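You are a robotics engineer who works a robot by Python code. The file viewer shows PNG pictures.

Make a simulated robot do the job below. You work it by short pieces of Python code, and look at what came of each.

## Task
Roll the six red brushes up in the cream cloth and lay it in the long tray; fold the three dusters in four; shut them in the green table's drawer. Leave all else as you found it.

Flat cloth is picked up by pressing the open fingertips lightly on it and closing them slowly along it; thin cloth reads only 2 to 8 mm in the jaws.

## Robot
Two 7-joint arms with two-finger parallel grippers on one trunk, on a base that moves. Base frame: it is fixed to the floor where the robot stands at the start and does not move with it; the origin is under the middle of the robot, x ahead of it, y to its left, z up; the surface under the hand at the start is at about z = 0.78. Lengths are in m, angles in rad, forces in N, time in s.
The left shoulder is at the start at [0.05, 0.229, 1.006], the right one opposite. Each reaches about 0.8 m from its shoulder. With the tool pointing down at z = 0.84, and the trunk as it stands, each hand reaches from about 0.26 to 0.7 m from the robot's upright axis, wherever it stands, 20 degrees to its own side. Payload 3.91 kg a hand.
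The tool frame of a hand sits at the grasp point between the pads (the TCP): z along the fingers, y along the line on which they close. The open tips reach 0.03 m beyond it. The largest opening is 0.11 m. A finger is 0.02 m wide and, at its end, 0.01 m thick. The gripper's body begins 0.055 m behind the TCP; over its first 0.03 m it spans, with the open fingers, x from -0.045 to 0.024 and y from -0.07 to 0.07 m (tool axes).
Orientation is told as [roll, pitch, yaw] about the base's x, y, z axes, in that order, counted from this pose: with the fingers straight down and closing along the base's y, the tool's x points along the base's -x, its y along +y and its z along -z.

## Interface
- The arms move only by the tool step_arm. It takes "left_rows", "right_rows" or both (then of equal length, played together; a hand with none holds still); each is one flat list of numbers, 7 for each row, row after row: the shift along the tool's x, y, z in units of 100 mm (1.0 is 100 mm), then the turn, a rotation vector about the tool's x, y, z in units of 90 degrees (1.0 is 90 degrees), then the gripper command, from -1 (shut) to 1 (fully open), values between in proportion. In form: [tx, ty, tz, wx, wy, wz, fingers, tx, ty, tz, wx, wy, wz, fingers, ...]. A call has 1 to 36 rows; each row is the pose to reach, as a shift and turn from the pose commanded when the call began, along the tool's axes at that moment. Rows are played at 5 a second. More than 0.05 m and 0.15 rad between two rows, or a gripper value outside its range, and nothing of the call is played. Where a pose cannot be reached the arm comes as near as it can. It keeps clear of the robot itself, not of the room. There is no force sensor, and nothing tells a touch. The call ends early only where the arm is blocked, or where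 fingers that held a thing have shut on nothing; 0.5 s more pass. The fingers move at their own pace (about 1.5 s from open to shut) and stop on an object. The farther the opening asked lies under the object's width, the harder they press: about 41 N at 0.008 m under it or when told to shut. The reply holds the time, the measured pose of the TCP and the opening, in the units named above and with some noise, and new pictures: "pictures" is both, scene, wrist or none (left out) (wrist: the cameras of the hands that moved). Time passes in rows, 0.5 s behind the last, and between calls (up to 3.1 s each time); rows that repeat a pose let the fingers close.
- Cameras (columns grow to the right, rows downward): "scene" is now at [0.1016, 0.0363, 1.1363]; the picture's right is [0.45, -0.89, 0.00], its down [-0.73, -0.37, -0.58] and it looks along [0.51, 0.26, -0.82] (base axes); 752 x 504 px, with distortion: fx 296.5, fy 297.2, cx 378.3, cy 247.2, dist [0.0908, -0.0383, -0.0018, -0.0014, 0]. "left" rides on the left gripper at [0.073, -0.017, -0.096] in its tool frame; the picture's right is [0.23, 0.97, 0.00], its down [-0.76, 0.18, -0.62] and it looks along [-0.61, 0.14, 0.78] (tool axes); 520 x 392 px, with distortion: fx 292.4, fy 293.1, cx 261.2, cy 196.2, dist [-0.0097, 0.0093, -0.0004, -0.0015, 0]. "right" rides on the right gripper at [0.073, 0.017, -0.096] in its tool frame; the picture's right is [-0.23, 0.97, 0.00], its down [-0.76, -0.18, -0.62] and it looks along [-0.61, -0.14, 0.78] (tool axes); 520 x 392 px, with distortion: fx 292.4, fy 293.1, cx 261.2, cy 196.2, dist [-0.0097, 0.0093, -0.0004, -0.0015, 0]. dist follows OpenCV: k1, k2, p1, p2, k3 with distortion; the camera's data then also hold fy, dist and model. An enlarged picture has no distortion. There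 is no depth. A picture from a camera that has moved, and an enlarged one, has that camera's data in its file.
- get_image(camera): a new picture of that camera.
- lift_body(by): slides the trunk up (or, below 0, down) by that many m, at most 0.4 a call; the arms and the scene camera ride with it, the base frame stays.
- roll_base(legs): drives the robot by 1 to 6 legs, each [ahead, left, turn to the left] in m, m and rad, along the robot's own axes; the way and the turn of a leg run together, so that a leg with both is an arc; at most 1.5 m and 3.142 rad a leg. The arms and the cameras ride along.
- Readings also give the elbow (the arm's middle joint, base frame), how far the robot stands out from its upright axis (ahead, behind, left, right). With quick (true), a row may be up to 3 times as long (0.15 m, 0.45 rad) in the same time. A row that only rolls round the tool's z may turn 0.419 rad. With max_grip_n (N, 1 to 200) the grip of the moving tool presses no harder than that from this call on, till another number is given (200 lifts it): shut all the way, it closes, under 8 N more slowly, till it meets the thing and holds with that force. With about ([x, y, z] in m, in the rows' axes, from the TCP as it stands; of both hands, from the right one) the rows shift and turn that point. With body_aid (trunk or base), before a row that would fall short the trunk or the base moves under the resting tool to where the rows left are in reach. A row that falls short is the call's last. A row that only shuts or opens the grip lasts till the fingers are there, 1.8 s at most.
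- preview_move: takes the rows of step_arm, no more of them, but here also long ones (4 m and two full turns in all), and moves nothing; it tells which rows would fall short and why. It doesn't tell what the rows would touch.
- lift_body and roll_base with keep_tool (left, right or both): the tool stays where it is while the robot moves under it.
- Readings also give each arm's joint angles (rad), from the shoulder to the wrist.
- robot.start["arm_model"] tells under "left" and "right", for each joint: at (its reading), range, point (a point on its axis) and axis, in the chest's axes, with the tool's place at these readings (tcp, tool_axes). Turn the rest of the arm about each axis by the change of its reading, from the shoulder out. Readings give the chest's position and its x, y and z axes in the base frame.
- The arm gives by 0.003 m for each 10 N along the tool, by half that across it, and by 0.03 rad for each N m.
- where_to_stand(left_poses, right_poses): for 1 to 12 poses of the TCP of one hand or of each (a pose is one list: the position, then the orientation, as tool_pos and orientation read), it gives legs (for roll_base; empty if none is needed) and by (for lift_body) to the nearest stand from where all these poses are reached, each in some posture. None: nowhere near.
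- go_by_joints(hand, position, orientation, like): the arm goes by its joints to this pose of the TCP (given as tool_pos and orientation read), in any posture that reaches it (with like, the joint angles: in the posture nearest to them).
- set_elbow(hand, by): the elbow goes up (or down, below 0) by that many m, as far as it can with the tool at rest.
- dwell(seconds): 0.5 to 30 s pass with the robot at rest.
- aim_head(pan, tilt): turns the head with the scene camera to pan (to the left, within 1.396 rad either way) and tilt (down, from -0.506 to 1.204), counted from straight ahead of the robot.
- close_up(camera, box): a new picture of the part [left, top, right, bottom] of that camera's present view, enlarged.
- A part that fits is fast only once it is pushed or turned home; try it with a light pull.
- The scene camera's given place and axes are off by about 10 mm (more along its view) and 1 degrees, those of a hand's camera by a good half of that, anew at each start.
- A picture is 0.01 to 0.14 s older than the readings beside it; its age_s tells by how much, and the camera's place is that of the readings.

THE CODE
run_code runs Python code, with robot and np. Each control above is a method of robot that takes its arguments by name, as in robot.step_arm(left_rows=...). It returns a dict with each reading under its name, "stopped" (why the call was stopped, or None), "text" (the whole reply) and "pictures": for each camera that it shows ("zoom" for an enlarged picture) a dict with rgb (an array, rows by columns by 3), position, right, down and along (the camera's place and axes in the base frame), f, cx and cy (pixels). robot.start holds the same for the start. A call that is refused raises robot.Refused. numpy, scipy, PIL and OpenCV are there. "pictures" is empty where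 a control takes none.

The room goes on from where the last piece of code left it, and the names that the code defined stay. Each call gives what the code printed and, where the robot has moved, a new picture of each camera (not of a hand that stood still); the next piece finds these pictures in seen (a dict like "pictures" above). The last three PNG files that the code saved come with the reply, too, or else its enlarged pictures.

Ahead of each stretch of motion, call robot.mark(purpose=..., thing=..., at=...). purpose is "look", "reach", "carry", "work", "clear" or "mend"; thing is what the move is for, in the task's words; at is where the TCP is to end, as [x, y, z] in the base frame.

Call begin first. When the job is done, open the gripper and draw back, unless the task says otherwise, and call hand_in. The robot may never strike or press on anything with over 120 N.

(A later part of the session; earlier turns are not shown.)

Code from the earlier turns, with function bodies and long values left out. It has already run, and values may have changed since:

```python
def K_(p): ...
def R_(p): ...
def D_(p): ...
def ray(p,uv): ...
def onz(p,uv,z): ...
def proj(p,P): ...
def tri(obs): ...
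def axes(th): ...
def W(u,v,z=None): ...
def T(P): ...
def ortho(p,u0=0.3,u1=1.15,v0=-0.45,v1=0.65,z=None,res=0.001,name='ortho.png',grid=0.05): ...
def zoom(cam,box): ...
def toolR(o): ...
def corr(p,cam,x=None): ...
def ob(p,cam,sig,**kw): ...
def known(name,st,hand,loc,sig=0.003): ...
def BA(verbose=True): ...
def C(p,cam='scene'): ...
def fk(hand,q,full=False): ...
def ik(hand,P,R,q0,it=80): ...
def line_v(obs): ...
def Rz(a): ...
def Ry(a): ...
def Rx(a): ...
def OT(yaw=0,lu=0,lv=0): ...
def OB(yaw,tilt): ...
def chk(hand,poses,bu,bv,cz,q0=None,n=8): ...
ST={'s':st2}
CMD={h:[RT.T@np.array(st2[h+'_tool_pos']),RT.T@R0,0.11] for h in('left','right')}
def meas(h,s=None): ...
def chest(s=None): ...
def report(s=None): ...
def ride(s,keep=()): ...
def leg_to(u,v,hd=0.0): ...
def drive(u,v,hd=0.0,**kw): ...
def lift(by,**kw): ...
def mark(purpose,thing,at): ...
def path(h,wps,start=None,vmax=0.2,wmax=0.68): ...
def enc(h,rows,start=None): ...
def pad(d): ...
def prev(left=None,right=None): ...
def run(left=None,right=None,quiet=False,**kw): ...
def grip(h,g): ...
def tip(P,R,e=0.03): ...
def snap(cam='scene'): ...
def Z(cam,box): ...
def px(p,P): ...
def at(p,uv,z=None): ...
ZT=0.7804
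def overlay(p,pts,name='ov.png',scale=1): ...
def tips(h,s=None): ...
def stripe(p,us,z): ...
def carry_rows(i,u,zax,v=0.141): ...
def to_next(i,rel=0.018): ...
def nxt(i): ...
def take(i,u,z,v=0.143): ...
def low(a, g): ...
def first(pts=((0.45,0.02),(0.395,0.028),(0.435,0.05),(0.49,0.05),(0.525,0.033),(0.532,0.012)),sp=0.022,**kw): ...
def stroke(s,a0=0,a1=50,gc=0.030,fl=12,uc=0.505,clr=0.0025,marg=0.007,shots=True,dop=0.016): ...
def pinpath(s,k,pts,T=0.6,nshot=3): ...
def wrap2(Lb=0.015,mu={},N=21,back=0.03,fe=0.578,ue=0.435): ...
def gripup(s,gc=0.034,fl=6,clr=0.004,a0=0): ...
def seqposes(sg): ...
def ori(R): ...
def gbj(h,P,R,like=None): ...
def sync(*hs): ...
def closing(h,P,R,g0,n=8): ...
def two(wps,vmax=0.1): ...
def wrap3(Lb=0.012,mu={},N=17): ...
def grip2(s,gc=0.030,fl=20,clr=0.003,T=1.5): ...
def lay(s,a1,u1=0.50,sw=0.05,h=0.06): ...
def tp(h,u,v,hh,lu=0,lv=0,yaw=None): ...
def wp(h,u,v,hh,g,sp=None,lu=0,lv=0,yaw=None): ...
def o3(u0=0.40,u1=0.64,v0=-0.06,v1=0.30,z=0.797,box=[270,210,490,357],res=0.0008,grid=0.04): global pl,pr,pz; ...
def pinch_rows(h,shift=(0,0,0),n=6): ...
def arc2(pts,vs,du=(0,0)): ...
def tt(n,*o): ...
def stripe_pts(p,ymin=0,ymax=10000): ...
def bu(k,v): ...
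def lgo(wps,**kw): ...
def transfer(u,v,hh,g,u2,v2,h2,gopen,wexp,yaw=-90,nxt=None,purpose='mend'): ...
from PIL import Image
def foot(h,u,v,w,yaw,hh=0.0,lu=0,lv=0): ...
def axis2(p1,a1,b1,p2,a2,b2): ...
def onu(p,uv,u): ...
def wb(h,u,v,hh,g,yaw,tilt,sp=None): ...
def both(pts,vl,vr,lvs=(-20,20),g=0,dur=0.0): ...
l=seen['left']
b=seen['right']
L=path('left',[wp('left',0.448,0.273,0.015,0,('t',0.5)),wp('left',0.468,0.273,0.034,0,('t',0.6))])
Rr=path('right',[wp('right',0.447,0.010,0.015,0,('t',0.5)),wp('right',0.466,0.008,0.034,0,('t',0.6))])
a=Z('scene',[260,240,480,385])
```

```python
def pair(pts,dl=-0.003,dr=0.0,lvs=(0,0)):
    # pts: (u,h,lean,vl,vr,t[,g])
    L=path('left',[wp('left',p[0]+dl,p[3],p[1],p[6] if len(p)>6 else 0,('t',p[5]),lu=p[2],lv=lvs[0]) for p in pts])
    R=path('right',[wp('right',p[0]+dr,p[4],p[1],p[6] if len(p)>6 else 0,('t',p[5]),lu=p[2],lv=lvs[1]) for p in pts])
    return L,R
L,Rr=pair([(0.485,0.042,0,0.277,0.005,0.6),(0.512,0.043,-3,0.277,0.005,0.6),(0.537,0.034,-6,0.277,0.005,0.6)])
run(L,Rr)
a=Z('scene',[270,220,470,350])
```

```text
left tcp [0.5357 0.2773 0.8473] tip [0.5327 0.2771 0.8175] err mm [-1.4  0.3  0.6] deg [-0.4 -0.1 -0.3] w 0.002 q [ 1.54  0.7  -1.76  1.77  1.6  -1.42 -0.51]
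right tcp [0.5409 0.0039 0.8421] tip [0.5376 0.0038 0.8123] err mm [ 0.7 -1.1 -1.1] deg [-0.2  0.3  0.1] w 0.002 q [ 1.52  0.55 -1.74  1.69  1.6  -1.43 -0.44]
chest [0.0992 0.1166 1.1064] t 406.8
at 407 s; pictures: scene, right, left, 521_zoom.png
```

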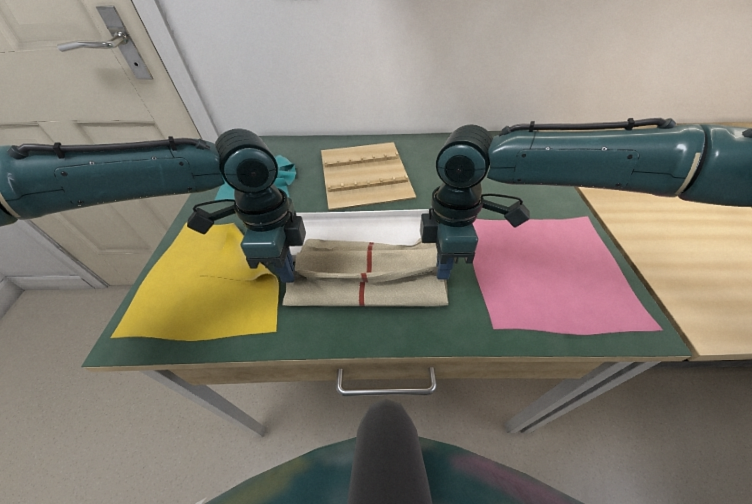

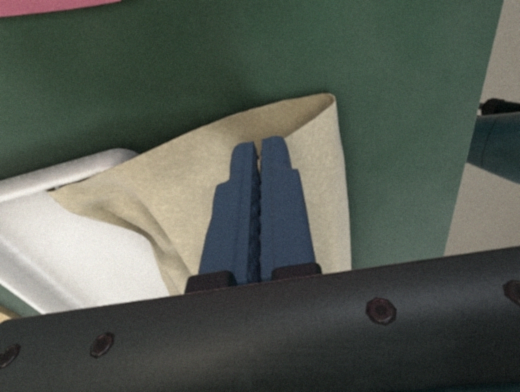

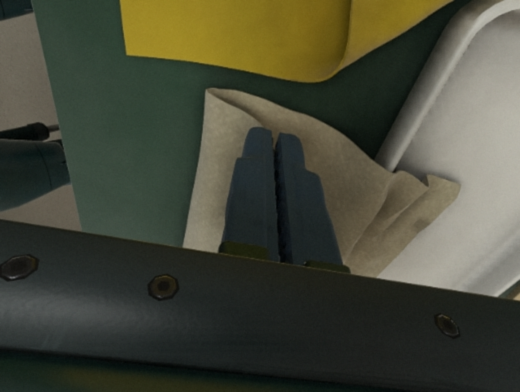

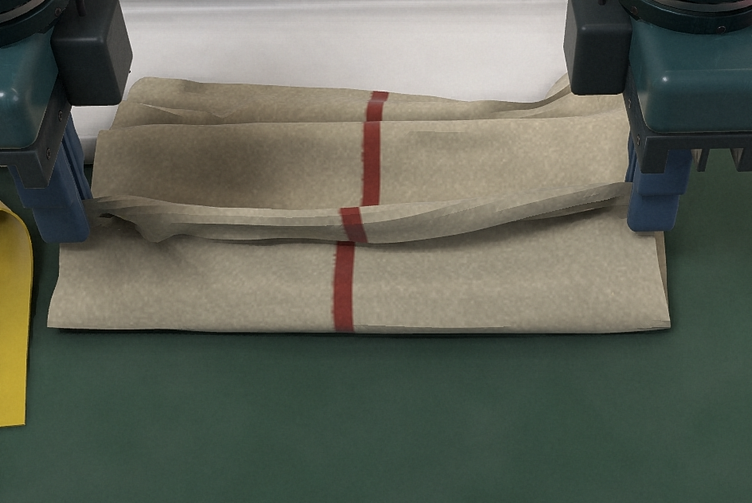

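```python
print('fold',at(a,(50,327),ZT+0.003),at(a,(345,330),ZT+0.006),at(a,(668,326),ZT+0.003))
L,Rr=pair([(0.556,0.024,-9,0.279,0.004,0.6),(0.565,0.010,-10,0.279,0.004,0.6),(0.563,0.005,-10,0.279,0.004,0.4)])
run(L,Rr)
a=Z('scene',[270,220,470,350]); c=Z('left',[150,60,400,250]); b=Z('right',[130,70,380,260])
```

```text
fold [0.5011 0.2895 0.7834] [0.4948 0.1508 0.7864] [0.4953 0.0009 0.7834]
left tcp [0.5641 0.278  0.8182] tip [0.5588 0.278  0.7887] err mm [-1.1 -1.   0.8] deg [ 0.   0.2 -0.1] w 0.002 q [ 1.51  0.6  -1.79  1.55  1.67 -1.42 -0.64]
right tcp [0.5689 0.0022 0.8133] tip [0.5634 0.002  0.7838] err mm [ 0.7 -1.8 -0.6] deg [-0.2  0.5  0.2] w 0.002 q [ 1.48  0.47 -1.76  1.47  1.66 -1.44 -0.58]
chest [0.099  0.1165 1.1026] t 408.9
at 409 s; pictures: scene, right, left, 524_zoom.png, 525_zoom.png, 526_zoom.png
```

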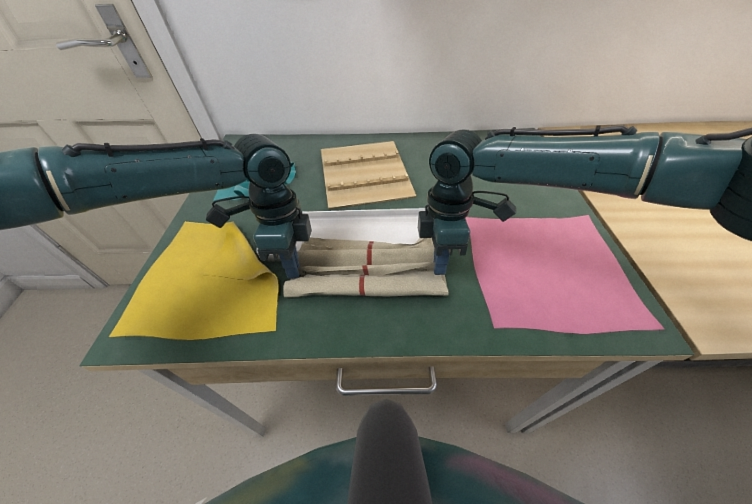

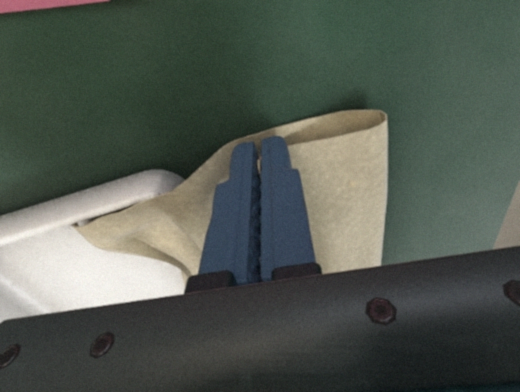

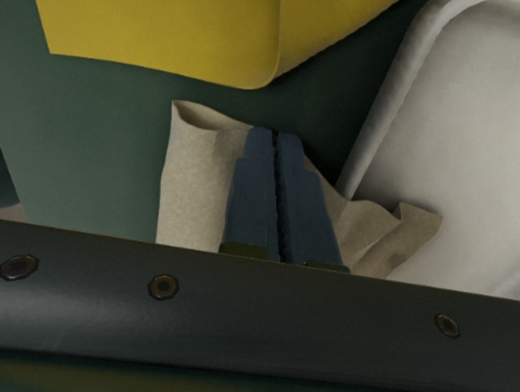

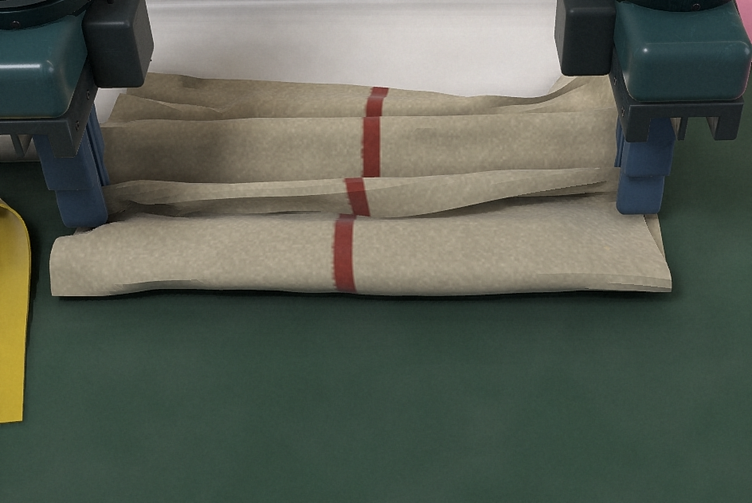

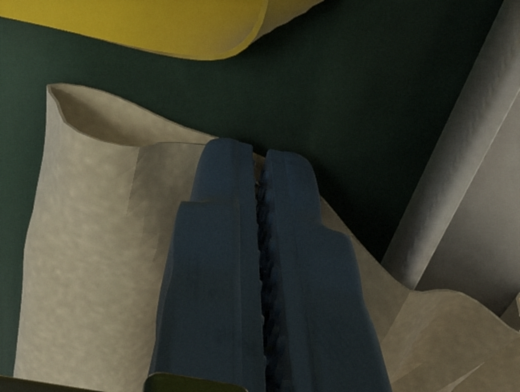

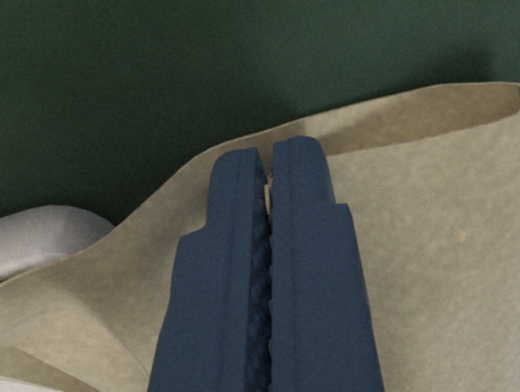

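```python
print('fold',[at(a,p,ZT+0.006)[:2] for p in ((53,294),(200,289),(345,292),(500,293),(670,291))])
print('top far',[at(a,p,ZT+0.018)[:2] for p in ((200,213),(345,216),(550,201))])
print('hem top',[at(a,p,ZT+0.02)[:2] for p in ((200,181),(355,178),(550,168))])
print('L fold',at(c,(48,86),ZT+0.008),'R fold',at(b,(518,84),ZT+0.005))
```

```text
fold [array([0.5151, 0.2891]), array([0.5162, 0.2196]), array([0.5131, 0.1509]), array([0.5109, 0.0781]), array([ 0.5102, -0.0014])]
top far [array([0.5517, 0.2216]), array([0.5483, 0.1511]), array([0.5548, 0.0515])]
hem top [array([0.5698, 0.2232]), array([0.5697, 0.1465]), array([0.5735, 0.0498])]
L fold [0.5117 0.2822 0.7884] R fold [ 0.5012 -0.0035  0.7854]
at 409 s; pictures: none, as the robot has not moved
```

```python
L,Rr=pair([(0.552,0.0045,-10,0.279,0.004,0.7)])
run(L,Rr,quiet=True); print(meas('left')[0]-CMD['left'][0],meas('right')[0]-CMD['right'][0])
L,Rr=pair([(0.559,0.006,-10,0.279,0.004,0.6,0.016),(0.559,0.007,-10,0.280,0.003,0.4,0.016),(0.562,0.04,-6,0.284,-0.001,0.6,0.018),(0.60,0.07,0,0.275,0.008,0.5,0.026),(0.63,0.07,5,0.265,0.02,0.5,0.03)])
mark('reach','cream cloth',L[-1][0])
if prev(L,Rr): run(L,Rr)
a=Z('scene',[270,210,470,330]); c=Z('left',[150,40,400,230]); b=Z('right',[130,40,380,230])
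```

```text
[-0.0009 -0.0005  0.0006] [ 0.0005 -0.0015 -0.0004]
13 rows: every row is in reach
left tcp [0.6228 0.2645 0.8831] tip [0.6254 0.2644 0.8532] err mm [-1.6 -0.5  0.3] deg [-0.2 -0.1 -0.1] w 0.0286 q [ 1.6   0.58 -1.72  1.54  1.52 -1.38 -0.6 ]
right tcp [0.628  0.0187 0.8784] tip [0.6304 0.0186 0.8485] err mm [ 0.6 -1.3 -0.9] deg [-0.3  0.4  0.1] w 0.0303 q [ 1.57  0.43 -1.7   1.45  1.52 -1.4  -0.54]
chest [0.0991 0.1166 1.1087] t 413.2
at 413 s; pictures: scene, right, left, 531_zoom.png, 532_zoom.png, 533_zoom.png
```

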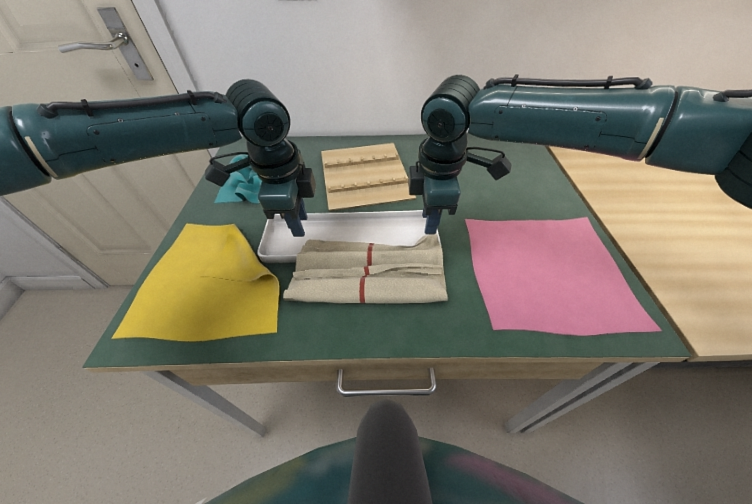

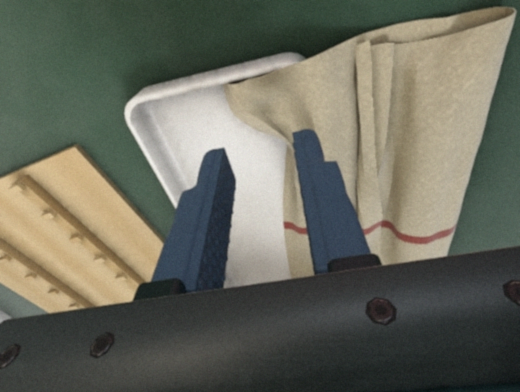

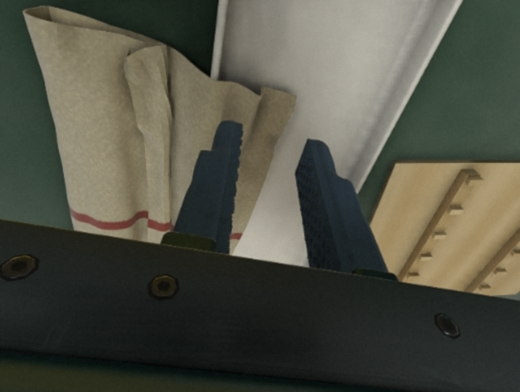

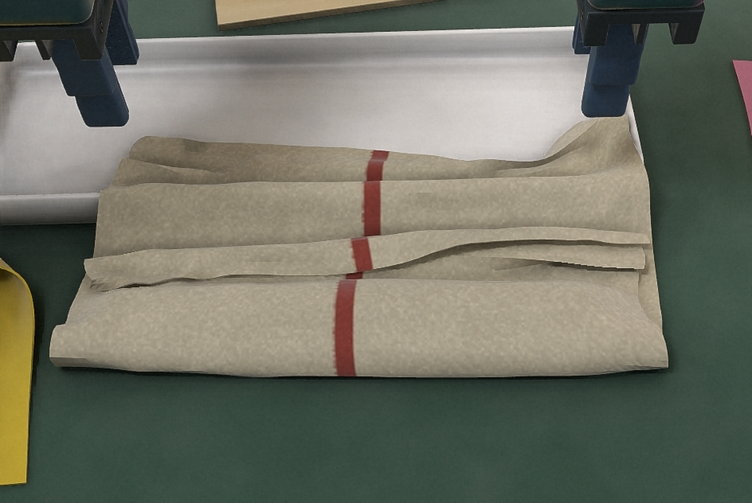

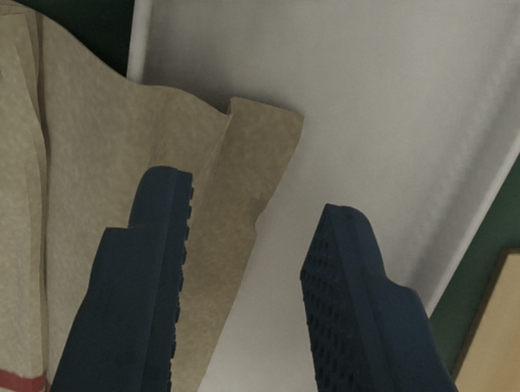

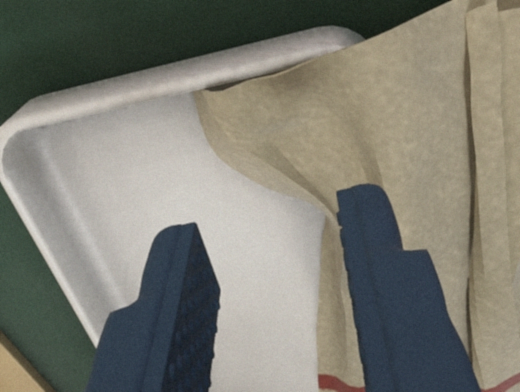

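```python
a1=Z('scene',[285,225,345,270]); a2=Z('scene',[400,220,460,265]); c1=Z('left',[200,60,320,150]); b1=Z('right',[205,55,325,145])
```

```text
at 413 s; pictures: 536_zoom.png, 537_zoom.png, 538_zoom.png
```

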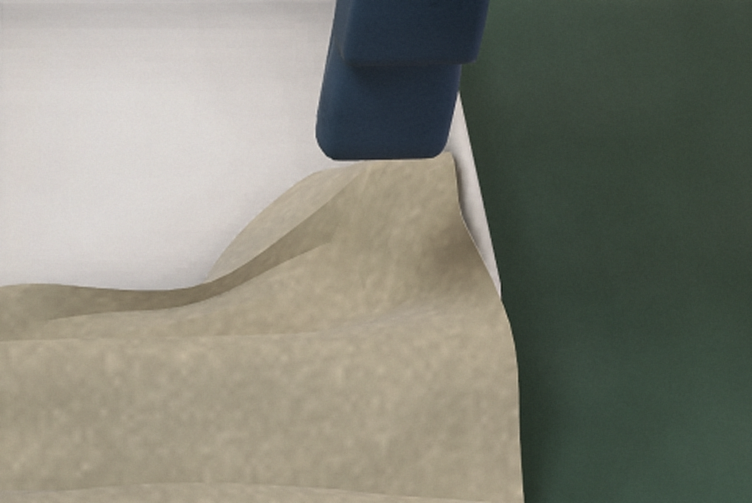

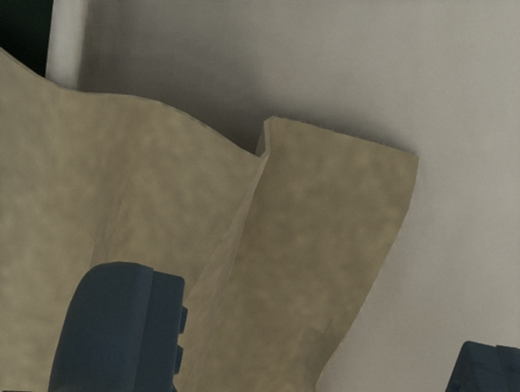

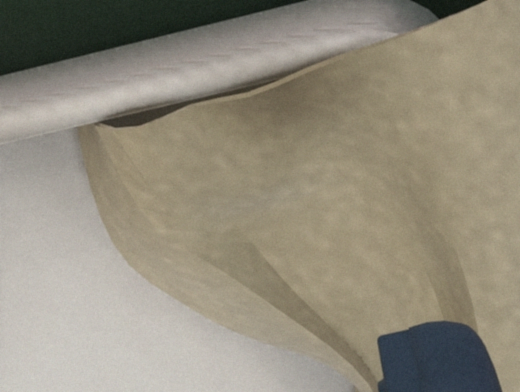

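```python
Image.fromarray(a1['rgb']).save('/tmp/a1.png')
```

```text
at 413 s; pictures: a1.png
```

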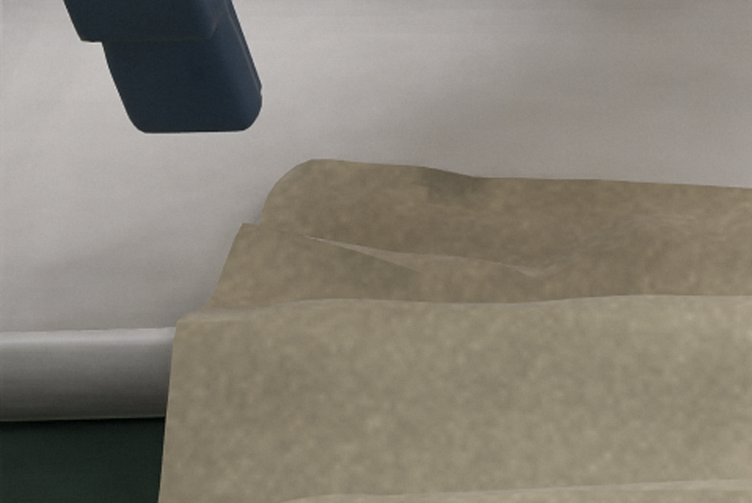

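```python
tt('FL corner',(c1,(418,153)),(a1,(305,160)))
tt('FL corner b',(c1,(418,153)),(a1,(270,190)))
tt('FL ridge',(c1,(268,118)),(a1,(243,223)))
tt('FL rim',(c1,(62,88)),(a1,(176,320)))
for h in (0.006,0.012): print('L',h,[at(c1,p,ZT+h+0.0025)[:2] for p in ((418,153),(380,260),(318,385),(268,118),(258,156))])
print('Ltips',at(c1,(184,278),0.8532),at(c1,(465,342),0.8532))
tt('FR corner',(b1,(82,125)),(a2,(450,152)))
tt('FR edge',(b1,(130,255)),(a2,(310,178)))
tt('FR edge2',(b1,(330,370)),(a2,(210,278)))
print('tray right rim',at(b1,(0,110),ZT+0.025),at(b1,(250,40),ZT+0.025),at(b1,(0,143),ZT+0.022))
print('Rtips',at(b1,(378,337),0.8485),at(b,(195,223),0.8485))
```

```text
FL corner [0.6504 0.2661] h 0.0121 res 0.9
FL corner b [0.647  0.2694] h 0.0125 res 3.2
FL ridge [0.625  0.2709] h 0.0240 res 0.3
FL rim [0.5963 0.2743] h 0.0338 res 1.8
L 0.006 [array([0.6507, 0.2656]), array([0.6501, 0.248 ]), array([0.6462, 0.2241]), array([0.6274, 0.2661]), array([0.6272, 0.2604])]
L 0.012 [array([0.649 , 0.2676]), array([0.6483, 0.2505]), array([0.6446, 0.2274]), array([0.6264, 0.2681]), array([0.6262, 0.2625])]
Ltips [0.612  0.2694 0.8532] [0.6435 0.2679 0.8532]
FR corner [ 0.6509 -0.0019] h 0.0194 res 2.7
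FR edge [0.6536 0.022 ] h 0.0089 res 3.8
FR edge2 [0.6261 0.0442] h 0.0131 res 3.1
tray right rim [ 0.6574 -0.0097  0.8054] [ 0.6236 -0.0113  0.8054] [ 0.66   -0.0048  0.8024]
Rtips [0.611  0.0096 0.8485] [0.6446 0.0115 0.8485]
at 413 s; pictures: none, as the robot has not moved
```

```python
L=path('left',[wp('left',0.642,0.259,0.03,0.024,('t',0.7)),wp('left',0.642,0.259,0.001,0.024,('t',0.9))])
Rr=path('right',[wp('right',0.646,0.0185,0.03,0.025,('t',0.7)),wp('right',0.646,0.0185,0.002,0.025,('t',0.9))])
if prev(L,Rr): run(L,Rr,quiet=True)
print(meas('left')[0]-CMD['left'][0],meas('right')[0]-CMD['right'][0])
run(pinch_rows('left',(-0.008,0,0),4),pinch_rows('right',(-0.008,0,0),4),quiet=True); print(ST['s']['left_grip_width'],ST['s']['right_grip_width'])
mark('work','cream cloth',tp('left',0.46,0.265,0.01)[0])
L=path('left',[wp('left',0.634,0.259,0.025,0,('t',0.5)),wp('left',0.622,0.263,0.06,0,('t',0.6))])
Rr=path('right',[wp('right',0.638,0.0185,0.025,0,('t',0.5)),wp('right',0.625,0.0145,0.06,0,('t',0.6))])
run(L,Rr)
a=Z('scene',[270,200,470,320])
```

```text
8 rows: every row is in reach
[-0.0011 -0.0005  0.004 ] [ 0.0003 -0.001   0.0022]
0.002 0.002
left tcp [0.6209 0.2626 0.8734] tip [0.6209 0.2625 0.8434] err mm [-1.1 -0.4  0.5] deg [-0.2  0.1 -0.4] w 0.002 q [ 1.58  0.54 -1.72  1.46  1.6  -1.42 -0.66]
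right tcp [0.6257 0.0136 0.8687] tip [0.6255 0.0135 0.8387] err mm [ 0.7 -0.9 -0.7] deg [-0.2  0.4 -0.2] w 0.0017 q [ 1.55  0.41 -1.7   1.38  1.59 -1.44 -0.6 ]
chest [0.0993 0.1166 1.1078] t 418.8
at 419 s; pictures: scene, right, left, 543_zoom.png
```

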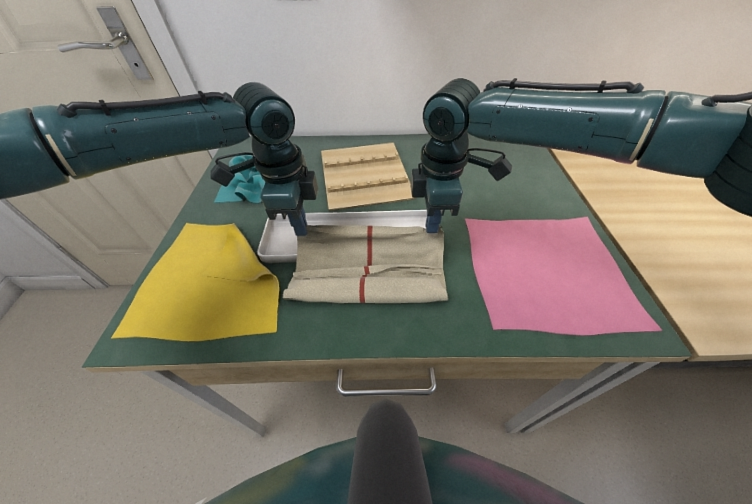

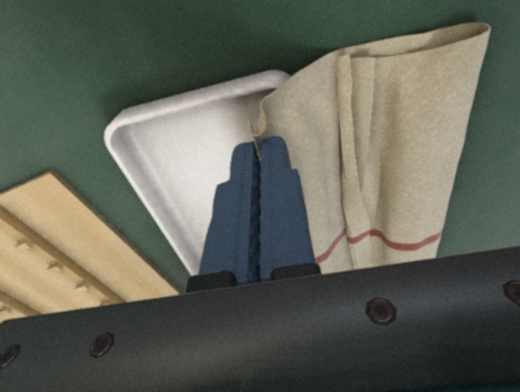

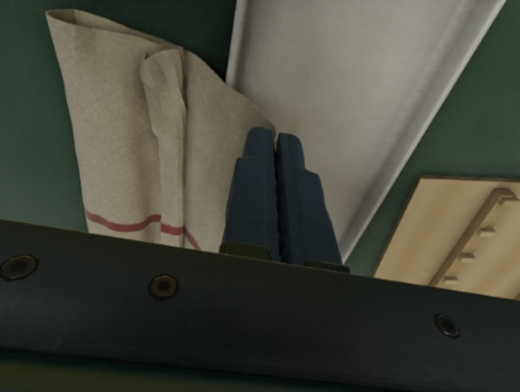

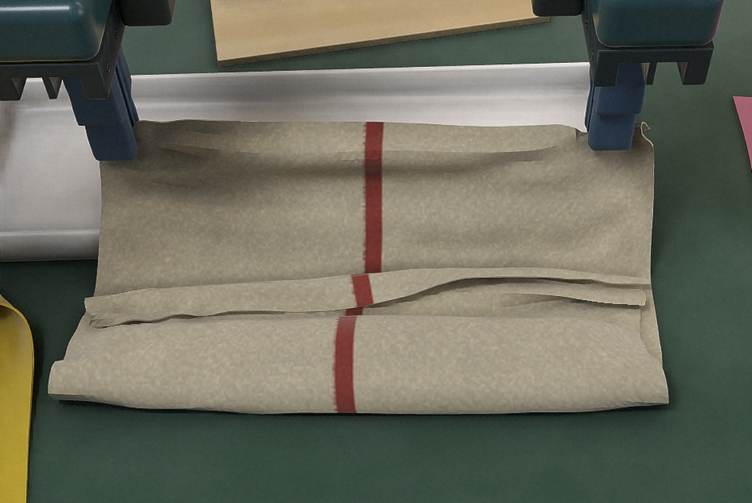

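```python
L,Rr=pair([(0.595,0.083,3,0.267,0.0145,0.5),(0.55,0.094,6,0.270,0.0165,0.6),(0.51,0.084,10,0.272,0.018,0.5),(0.483,0.054,14,0.273,0.019,0.6)])
run(L,Rr)
a=Z('scene',[270,230,470,350]); c=Z('left',[150,40,400,230]); b=Z('right',[130,40,380,230])
```

```text
left tcp [0.4721 0.2731 0.8668] tip [0.4793 0.2728 0.8377] err mm [-0.7  0.1  0.8] deg [-0.4  0.1 -0.3] w 0.002 q [ 1.59  0.84 -1.81  2.28  1.19 -1.36 -0.08]
right tcp [0.4759 0.018  0.862 ] tip [0.4829 0.0179 0.8328] err mm [ 0.1 -1.  -0.5] deg [-0.2  0.4 -0.2] w 0.002 q [ 1.6   0.61 -1.82  2.18  1.21 -1.38  0.06]
chest [0.0993 0.1165 1.1082] t 421.5
at 422 s; pictures: scene, right, left, 546_zoom.png, 547_zoom.png, 548_zoom.png
```

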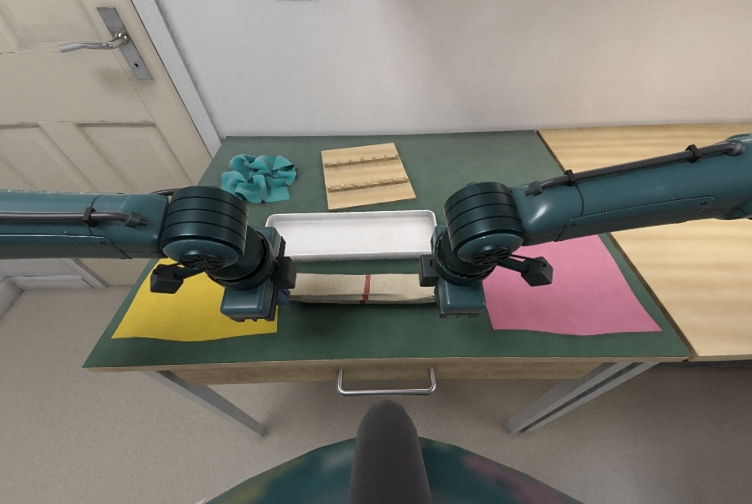

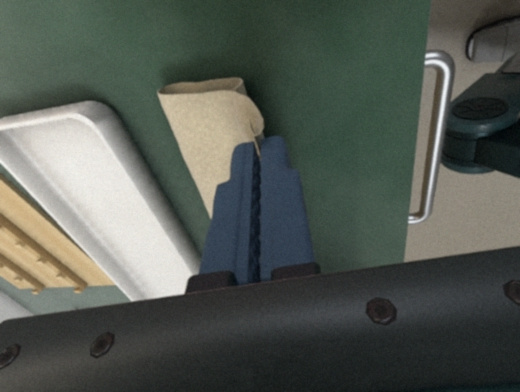

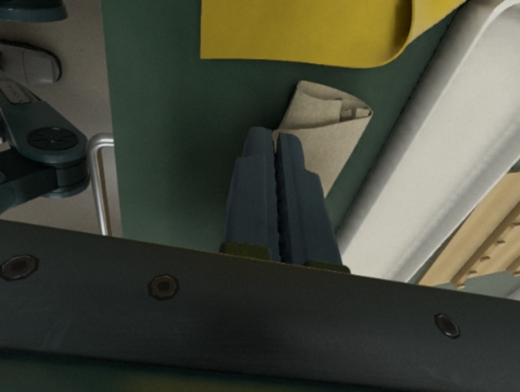

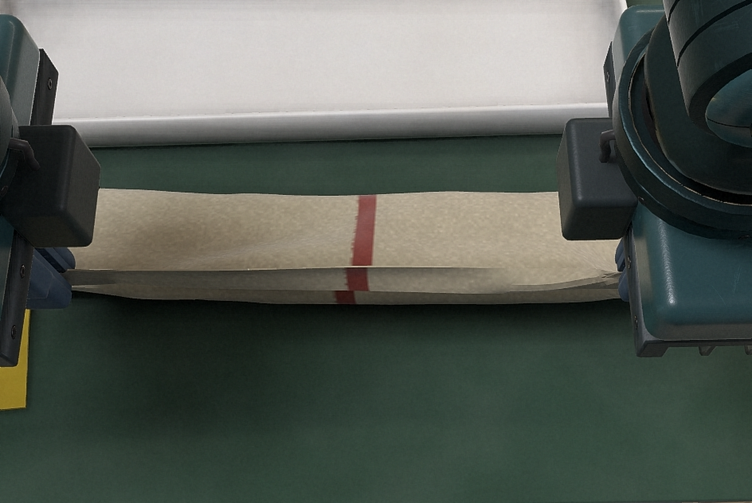

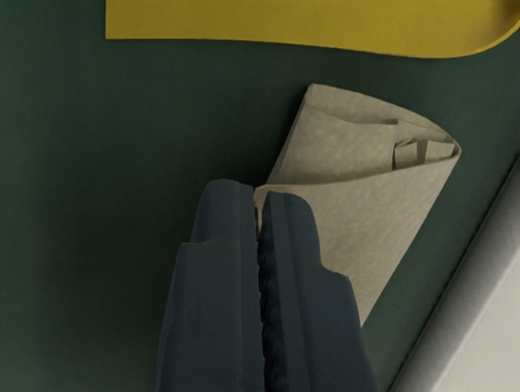

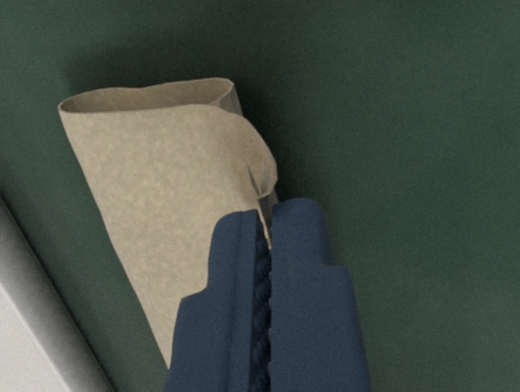

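```python
for h in (0.005,0.015):
    print('far',h,[at(a,p,ZT+h)[:2] for p in ((110,189),(365,195),(520,192))],at(c,(461,152),ZT+h+0.0025)[:2],at(b,(58,108),ZT+h)[:2])
print('near',[at(a,p,ZT+0.006)[:2] for p in ((120,294),(345,304),(600,298))],at(c,(311,85),ZT+0.01)[:2],at(b,(235,82),ZT+0.01)[:2])
print('hem L',at(c,(393,150),ZT+0.015)[:2])
```

```text
far 0.005 [array([0.5693, 0.2722]), array([0.5625, 0.1424]), array([0.5624, 0.0642])] [0.5692 0.2727] [ 0.5569 -0.0058]
far 0.015 [array([0.562 , 0.2689]), array([0.5553, 0.1418]), array([0.5552, 0.0654])] [0.5609 0.2765] [ 0.5494 -0.0087]
near [array([0.5073, 0.2573]), array([0.4996, 0.1509]), array([0.5002, 0.0318])] [0.5077 0.2867] [ 0.4958 -0.0061]
hem L [0.5387 0.2732]
at 422 s; pictures: none, as the robot has not moved
```

```python
L,Rr=pair([(0.466,0.036,16,0.273,0.019,0.7),(0.460,0.016,18,0.273,0.019,0.7)])
run(L,Rr)
a=Z('scene',[270,240,470,360]); c=Z('left',[190,40,440,230]); b=Z('right',[90,40,340,230])
```

```text
left tcp [0.4467 0.2732 0.8283] tip [0.4559 0.273  0.7997] err mm [-1.   0.2  0.9] deg [-0.1  0.2 -0.4] w 0.002 q [ 1.52  0.84 -1.92  2.37  0.94 -1.34  0.07]
right tcp [0.4508 0.0184 0.8234] tip [0.4599 0.0183 0.7948] err mm [ 0.1 -0.6 -0.5] deg [ 0.   0.3 -0.1] w 0.002 q [ 1.52  0.59 -1.92  2.27  0.98 -1.37  0.22]
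chest [0.099  0.1166 1.1055] t 423.4
at 423 s; pictures: scene, right, left, 551_zoom.png, 552_zoom.png, 553_zoom.png
```

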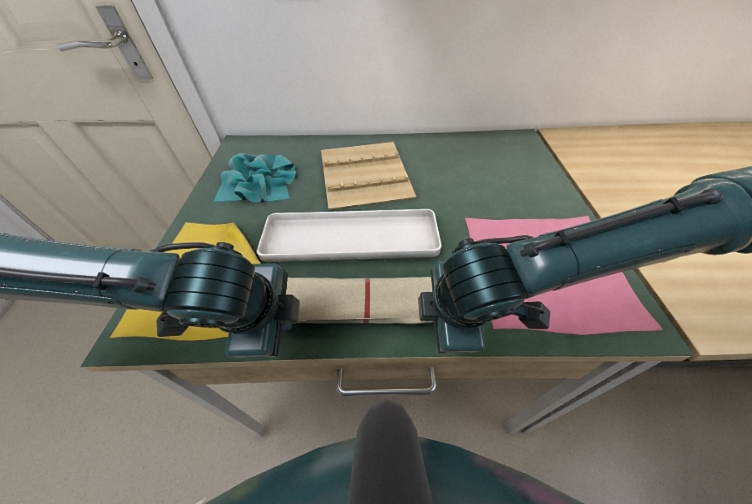

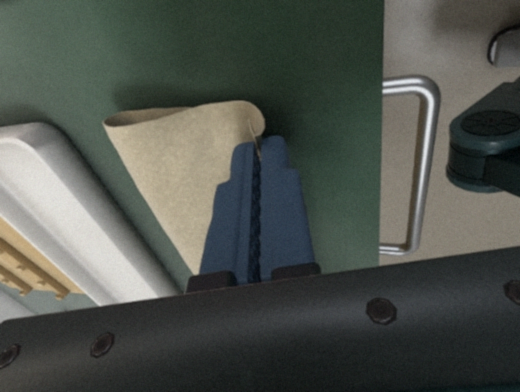

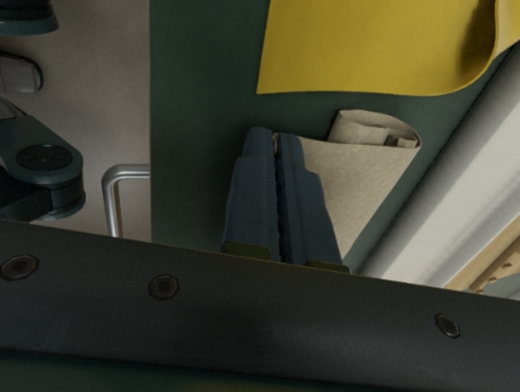

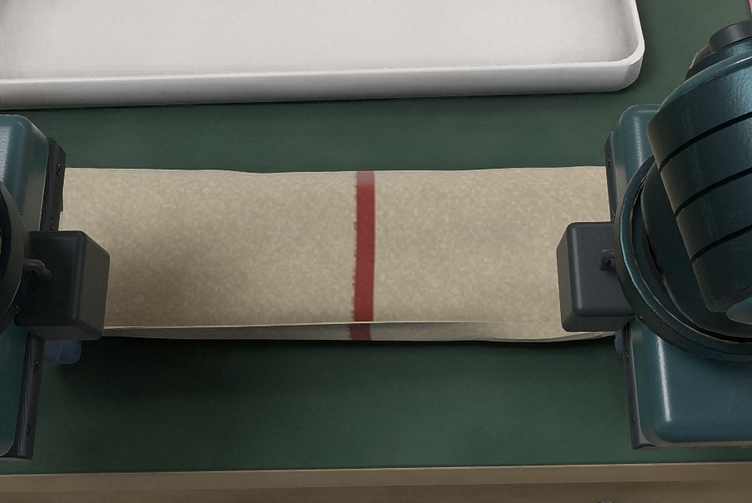

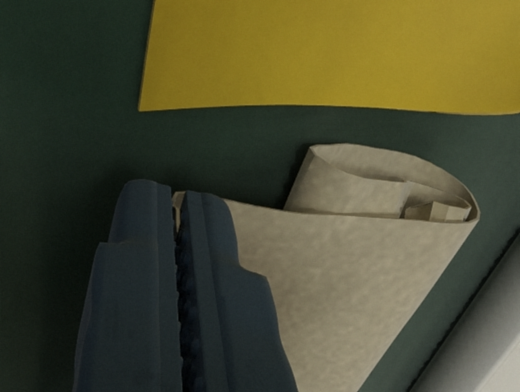

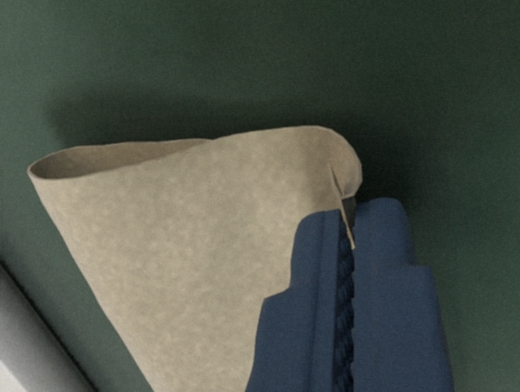

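```python
for h in (0.005,0.015,0.02):
    print('far',h,[at(a,p,ZT+h)[:2] for p in ((100,168),(365,171),(560,167))],at(c,(480,213),ZT+h+0.0025)[:2],at(b,(28,170),ZT+h)[:2])
print('near',at(c,(310,148),ZT+0.01)[:2])
print('hem L',at(c,(403,210),ZT+0.015)[:2])
```

```text
far 0.005 [array([0.5574, 0.2747]), array([0.5524, 0.1421]), array([0.5525, 0.0454])] [0.5685 0.2697] [ 0.5558 -0.003 ]
far 0.015 [array([0.5502, 0.2713]), array([0.5454, 0.1416]), array([0.5455, 0.0469])] [0.555 0.275] [ 0.5431 -0.0072]
far 0.02 [array([0.5467, 0.2696]), array([0.5419, 0.1413]), array([0.542 , 0.0477])] [0.5482 0.2777] [ 0.5368 -0.0092]
near [0.4951 0.2859]
hem L [0.5293 0.2731]
at 423 s; pictures: none, as the robot has not moved
```

```python
L,Rr=pair([(0.463,0.006,15,0.273,0.019,0.5),(0.456,0.007,15,0.273,0.019,0.6,0.016),(0.454,0.008,15,0.273,0.019,0.3,0.016),(0.448,0.04,12,0.273,0.019,0.6,0.02)])
L+=path('left',[wp('left',0.49,0.235,0.065,0.05,('t',0.6),lu=5,lv=-5),wp('left',0.516,0.208,0.055,0.074,('t',0.6),lv=-8)],start=L[-1])
Rr+=path('right',[wp('right',0.493,0.045,0.065,0.05,('t',0.6),lu=5,lv=5),wp('right',0.519,0.060,0.055,0.074,('t',0.6),lv=8)],start=Rr[-1])
mark('reach','rolled cream cloth',tp('left',0.516,0.208,0.002)[0])
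if prev(L,Rr): run(L,Rr)
a=Z('scene',[270,240,470,360]); c=snap('left'); b=snap('right')
```

```text
16 rows: every row is in reach
left tcp [0.5147 0.2118 0.8683] tip [0.5146 0.2074 0.8386] err mm [-1.3 -0.4  0.7] deg [-0.3  0.1 -0.5] w 0.0734 q [ 1.55  0.65 -1.71  1.91  1.55 -1.3  -0.32]
right tcp [0.5201 0.0551 0.8632] tip [0.5199 0.0591 0.8335] err mm [ 1.1 -0.7 -0.9] deg [-0.4  0.4  0.2] w 0.0738 q [ 1.54  0.53 -1.71  1.84  1.55 -1.3  -0.27]
chest [0.099  0.1167 1.1059] t 427.0
at 427 s; pictures: scene, right, left, 557_zoom.png
```

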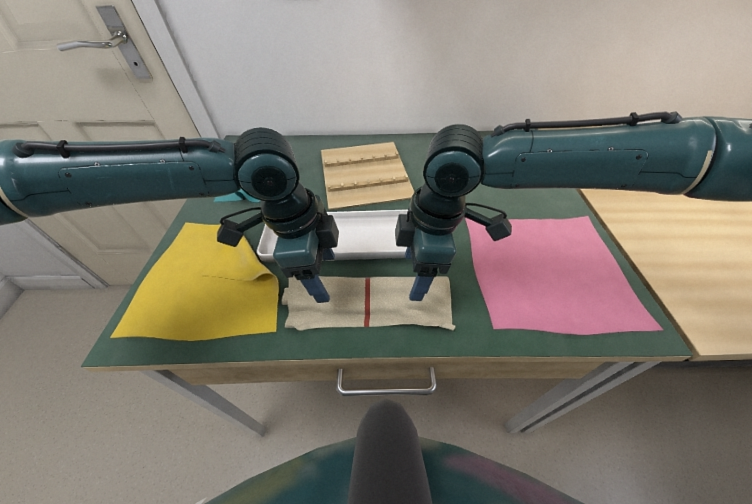

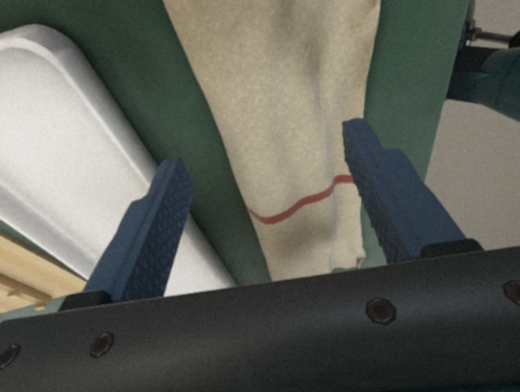

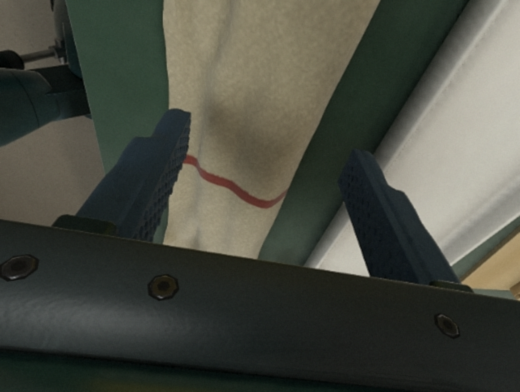

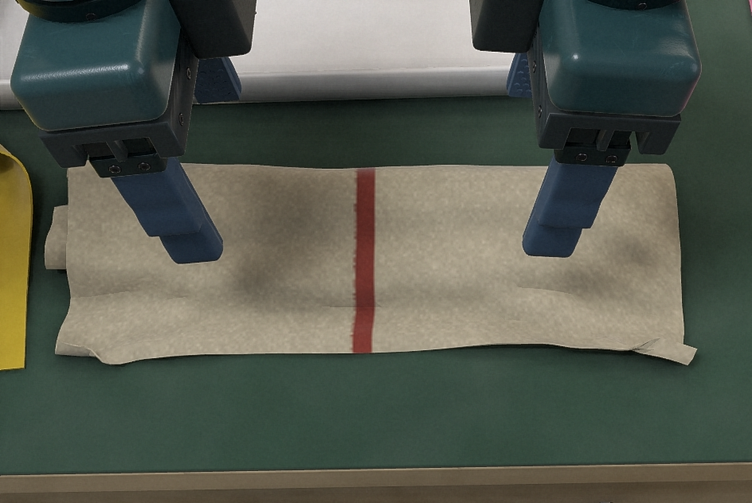

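```python
def onv(p,uv,v):
    A=at(p,uv,ZT); B=at(p,uv,ZT+0.02); P=A+(B-A)*(v-A[1])/(B[1]-A[1]); return P-[0,0,ZT]
def stripe(p,box=None):
    im=p['rgb'].astype(float); m=(im[...,0]>1.7*im[...,1])&(im[...,0]>60)
    if box: 
        mm=np.zeros_like(m); mm[box[1]:box[3],box[0]:box[2]]=True; m&=mm
    return m
print('stripe v',[at(a,p,ZT+h)[:2] for p,h in (((366,170),0.018),((365,240),0.024),((365,305),0.004),((362,351),0.008))])
for nm,p,box in (('L',c,(185,140,300,220)),('R',b,(240,160,360,235))):
    m=stripe(p,box); out=[]
    for x in range(box[0],box[2],6):
        ys=np.nonzero(m[:,x])[0]
        if len(ys): out.append(onv(p,(x,ys.mean()),0.142)[[0,2]].round(3))
    print(nm,np.array(out).tolist())
print('far side L',[at(c,q,ZT+0.012)[:2] for q in ((378,3),(340,85),(310,150))],'R',[at(b,q,ZT+0.01)[:2] for q in ((165,3),(203,90),(230,160))])
print('tail edge L',[at(c,q,ZT+0.008)[:2] for q in ((164,5),(168,100))],'R',[at(b,q,ZT+0.006)[:2] for q in ((380,5),(366,100))])
print('tips L',at(c,(189,113),0.838),at(c,(352,152),0.838),'R',at(b,(178,160),0.833),at(b,(343,123),0.833))
```

```text
stripe v [array([0.544 , 0.1411]), array([0.5012, 0.1408]), array([0.4793, 0.1414]), array([0.4548, 0.1422])]
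L [[0.468, 0.011], [0.472, 0.009], [0.487, 0.023], [0.492, 0.025], [0.496, 0.025], [0.5, 0.026], [0.505, 0.028], [0.509, 0.032], [0.514, 0.035], [0.518, 0.037], [0.522, 0.039], [0.527, 0.039]]
R [[0.529, 0.025], [0.524, 0.024], [0.519, 0.023], [0.499, 0.011], [0.495, 0.011], [0.49, 0.01], [0.468, -0.005], [0.464, -0.004]]
far side L [array([0.5525, 0.2615]), array([0.5517, 0.2208]), array([0.5509, 0.1737])] R [array([ 0.546 , -0.0032]), array([0.5444, 0.0396]), array([0.5449, 0.0905])]
tail edge L [array([0.4542, 0.2361]), array([0.4558, 0.1851])] R [array([0.4489, 0.0217]), array([0.4542, 0.0702])]
tips L [0.4776 0.2119 0.838 ] [0.5555 0.21   0.838 ] R [0.5572 0.0518 0.833 ] [0.4775 0.0505 0.833 ]
at 427 s; pictures: none, as the robot has not moved
```

```python
L=path('left',[wp('left',0.516,0.208,0.02,0.076,('t',0.7),lv=-8),wp('left',0.516,0.208,0.003,0.076,('t',0.6),lv=-8)])
Rr=path('right',[wp('right',0.518,0.060,0.02,0.076,('t',0.7),lv=8),wp('right',0.518,0.060,0.004,0.076,('t',0.6),lv=8)])
run(L,Rr,quiet=True); print(meas('left')[0]-CMD['left'][0],meas('right')[0]-CMD['right'][0])
run(grip('left',0.0),grip('right',0.0),max_grip_n=6)
a=Z('scene',[270,240,470,360])
```

```text
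[-0.0011  0.0005  0.0004] [ 0.0003 -0.0013 -0.0008]
left tcp [0.5146 0.2127 0.8161] tip [0.5145 0.2083 0.7864] err mm [-1.4  0.5  0.5] deg [-0.4  0.2 -0.3] w 0.035 q [ 1.46  0.63 -1.77  1.87  1.46 -1.21 -0.32]
right tcp [0.5182 0.054  0.8126] tip [0.518  0.0581 0.7829] err mm [ 0.2 -1.8 -0.5] deg [-0.3  0.5  0. ] w 0.035 q [ 1.45  0.52 -1.76  1.8   1.45 -1.22 -0.27]
chest [0.099  0.1167 1.1074] t 432.0
at 432 s; pictures: scene, right, left, 563_zoom.png
```

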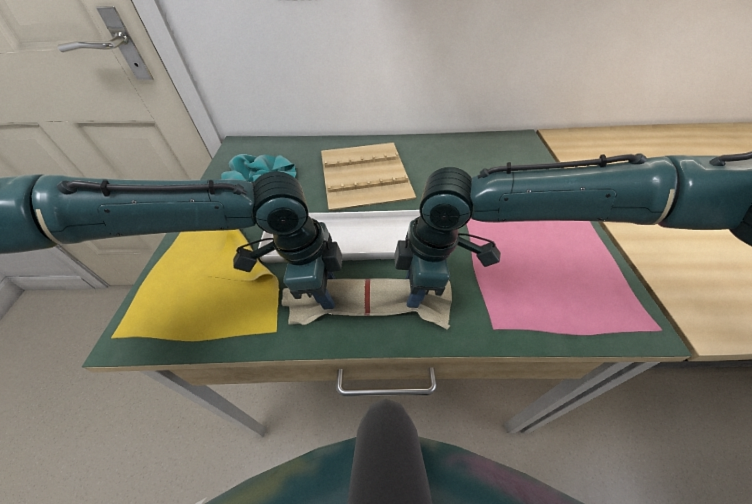

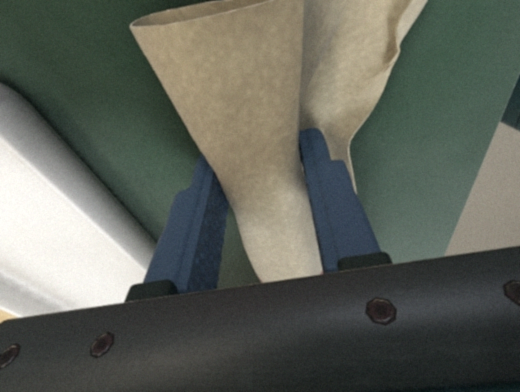

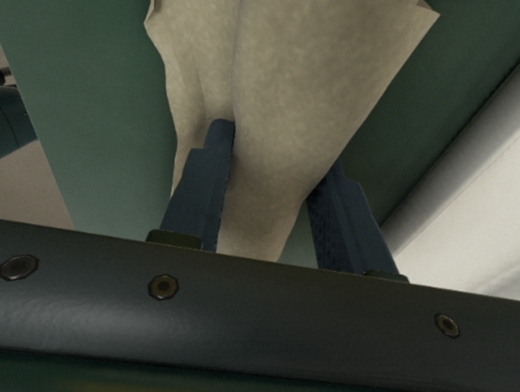

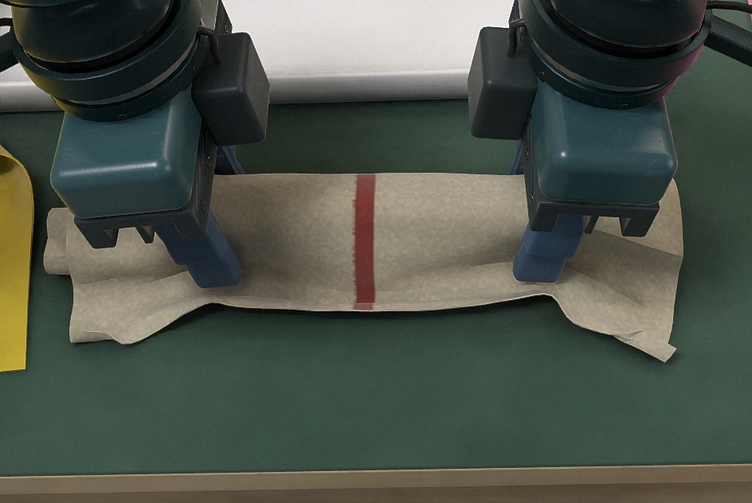

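```python
r_=robot.get_image(camera='left'); print({k:v for k,v in r_.items() if 'width' in k or k=='clock'})
a=Z('scene',[270,240,470,360]); c=Z('left',[130,0,450,240])
```

```text
{}
at 432 s; pictures: 566_zoom.png, 567_zoom.png
```

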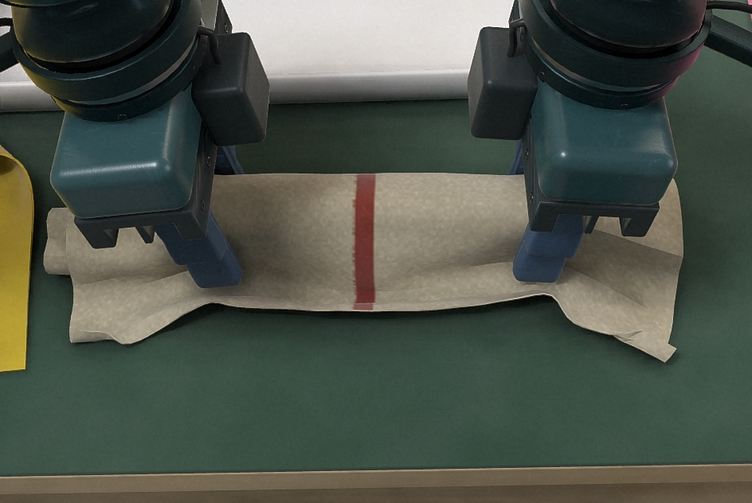

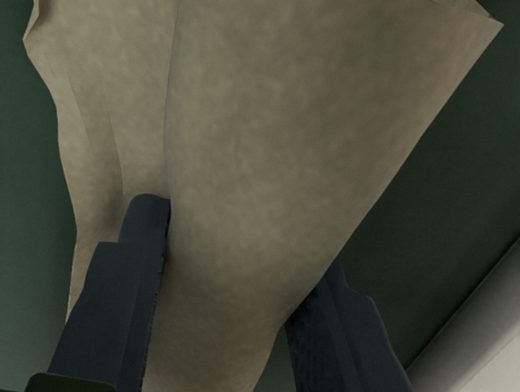

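```python
mark('carry','rolled cream cloth',tp('left',0.65,0.245,0.01)[0])
def roll2(pts,lv=8):
    # (u,dv,h,lean,t,g)
    L=path('left',[wp('left',p[0]-0.001,0.208+p[1],p[2],p[5] if len(p)>5 else 0,('t',p[4]),lu=p[3],lv=-lv) for p in pts])
    R=path('right',[wp('right',p[0]+0.001,0.060+p[1],p[2]+0.001,p[5] if len(p)>5 else 0,('t',p[4]),lu=p[3],lv=lv) for p in pts])
    return L,R
L,Rr=roll2([(0.517,0,0.012,0,0.6),(0.52,0.002,0.045,0,0.9)])
run(L,Rr)
a=Z('scene',[270,220,470,340]); c=Z('left',[110,0,450,255]); b=Z('right',[90,0,430,255])
```

```text
!! clock: 434.0
left_tool_pos: [0.4559, 0.3246, 0.8581]
left_orientation: [-0.002, -0.147, -1.353]
left_grip_width: 0.0112
left_joint angles: [1.527, 0.651, -1.717, 1.899, 1.531, -1.279, -0.332]
left_elbow: [0.2809, 0.5961, 1.0931]
right_tool_pos: [0.4954, 0.1718, 0.8543]
right_orientation: [0.009, -0.134, 1.796]
right_grip_width: 0.015
right_joint angles: [1.511, 0.524, -1.707, 1.822, 1.524, -1.297, -0.272]
right_elbow: [0.472, -0.1479, 1.0879]
left joints allow a turn about the tool's z of: [2.618, -3.316]
right joints allow a turn about the tool's z of: [3.316, -2.618]
trunk travel left (down, up): [-0.327, 0.176]
robot x, y, heading: [0.0678, 0.1382, 0.227]
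stands out: [0.48, 0.3, 0.46, 0.42]
chest position: [0.0704, 0.136, 1.1074]
chest axes: [[0.9745, 0.2243, 0.0], [-0.2243, 0.9745, 0.0], [0.0, 0.0, 1.0]]
head pan, tilt: [-0.002, 0.852]
stopped in row 8 (right hand): the held thing left the tool; the commanded pose is now the measured one
Traceback (most recent call last):
  File "code182", line 8, in <module>
    run(L,Rr)
    ~~~^^^^^^
  File "code14", line 73, in run
    raise RuntimeError('stopped')
RuntimeError: stopped
at 434 s; pictures: scene, right, left
```

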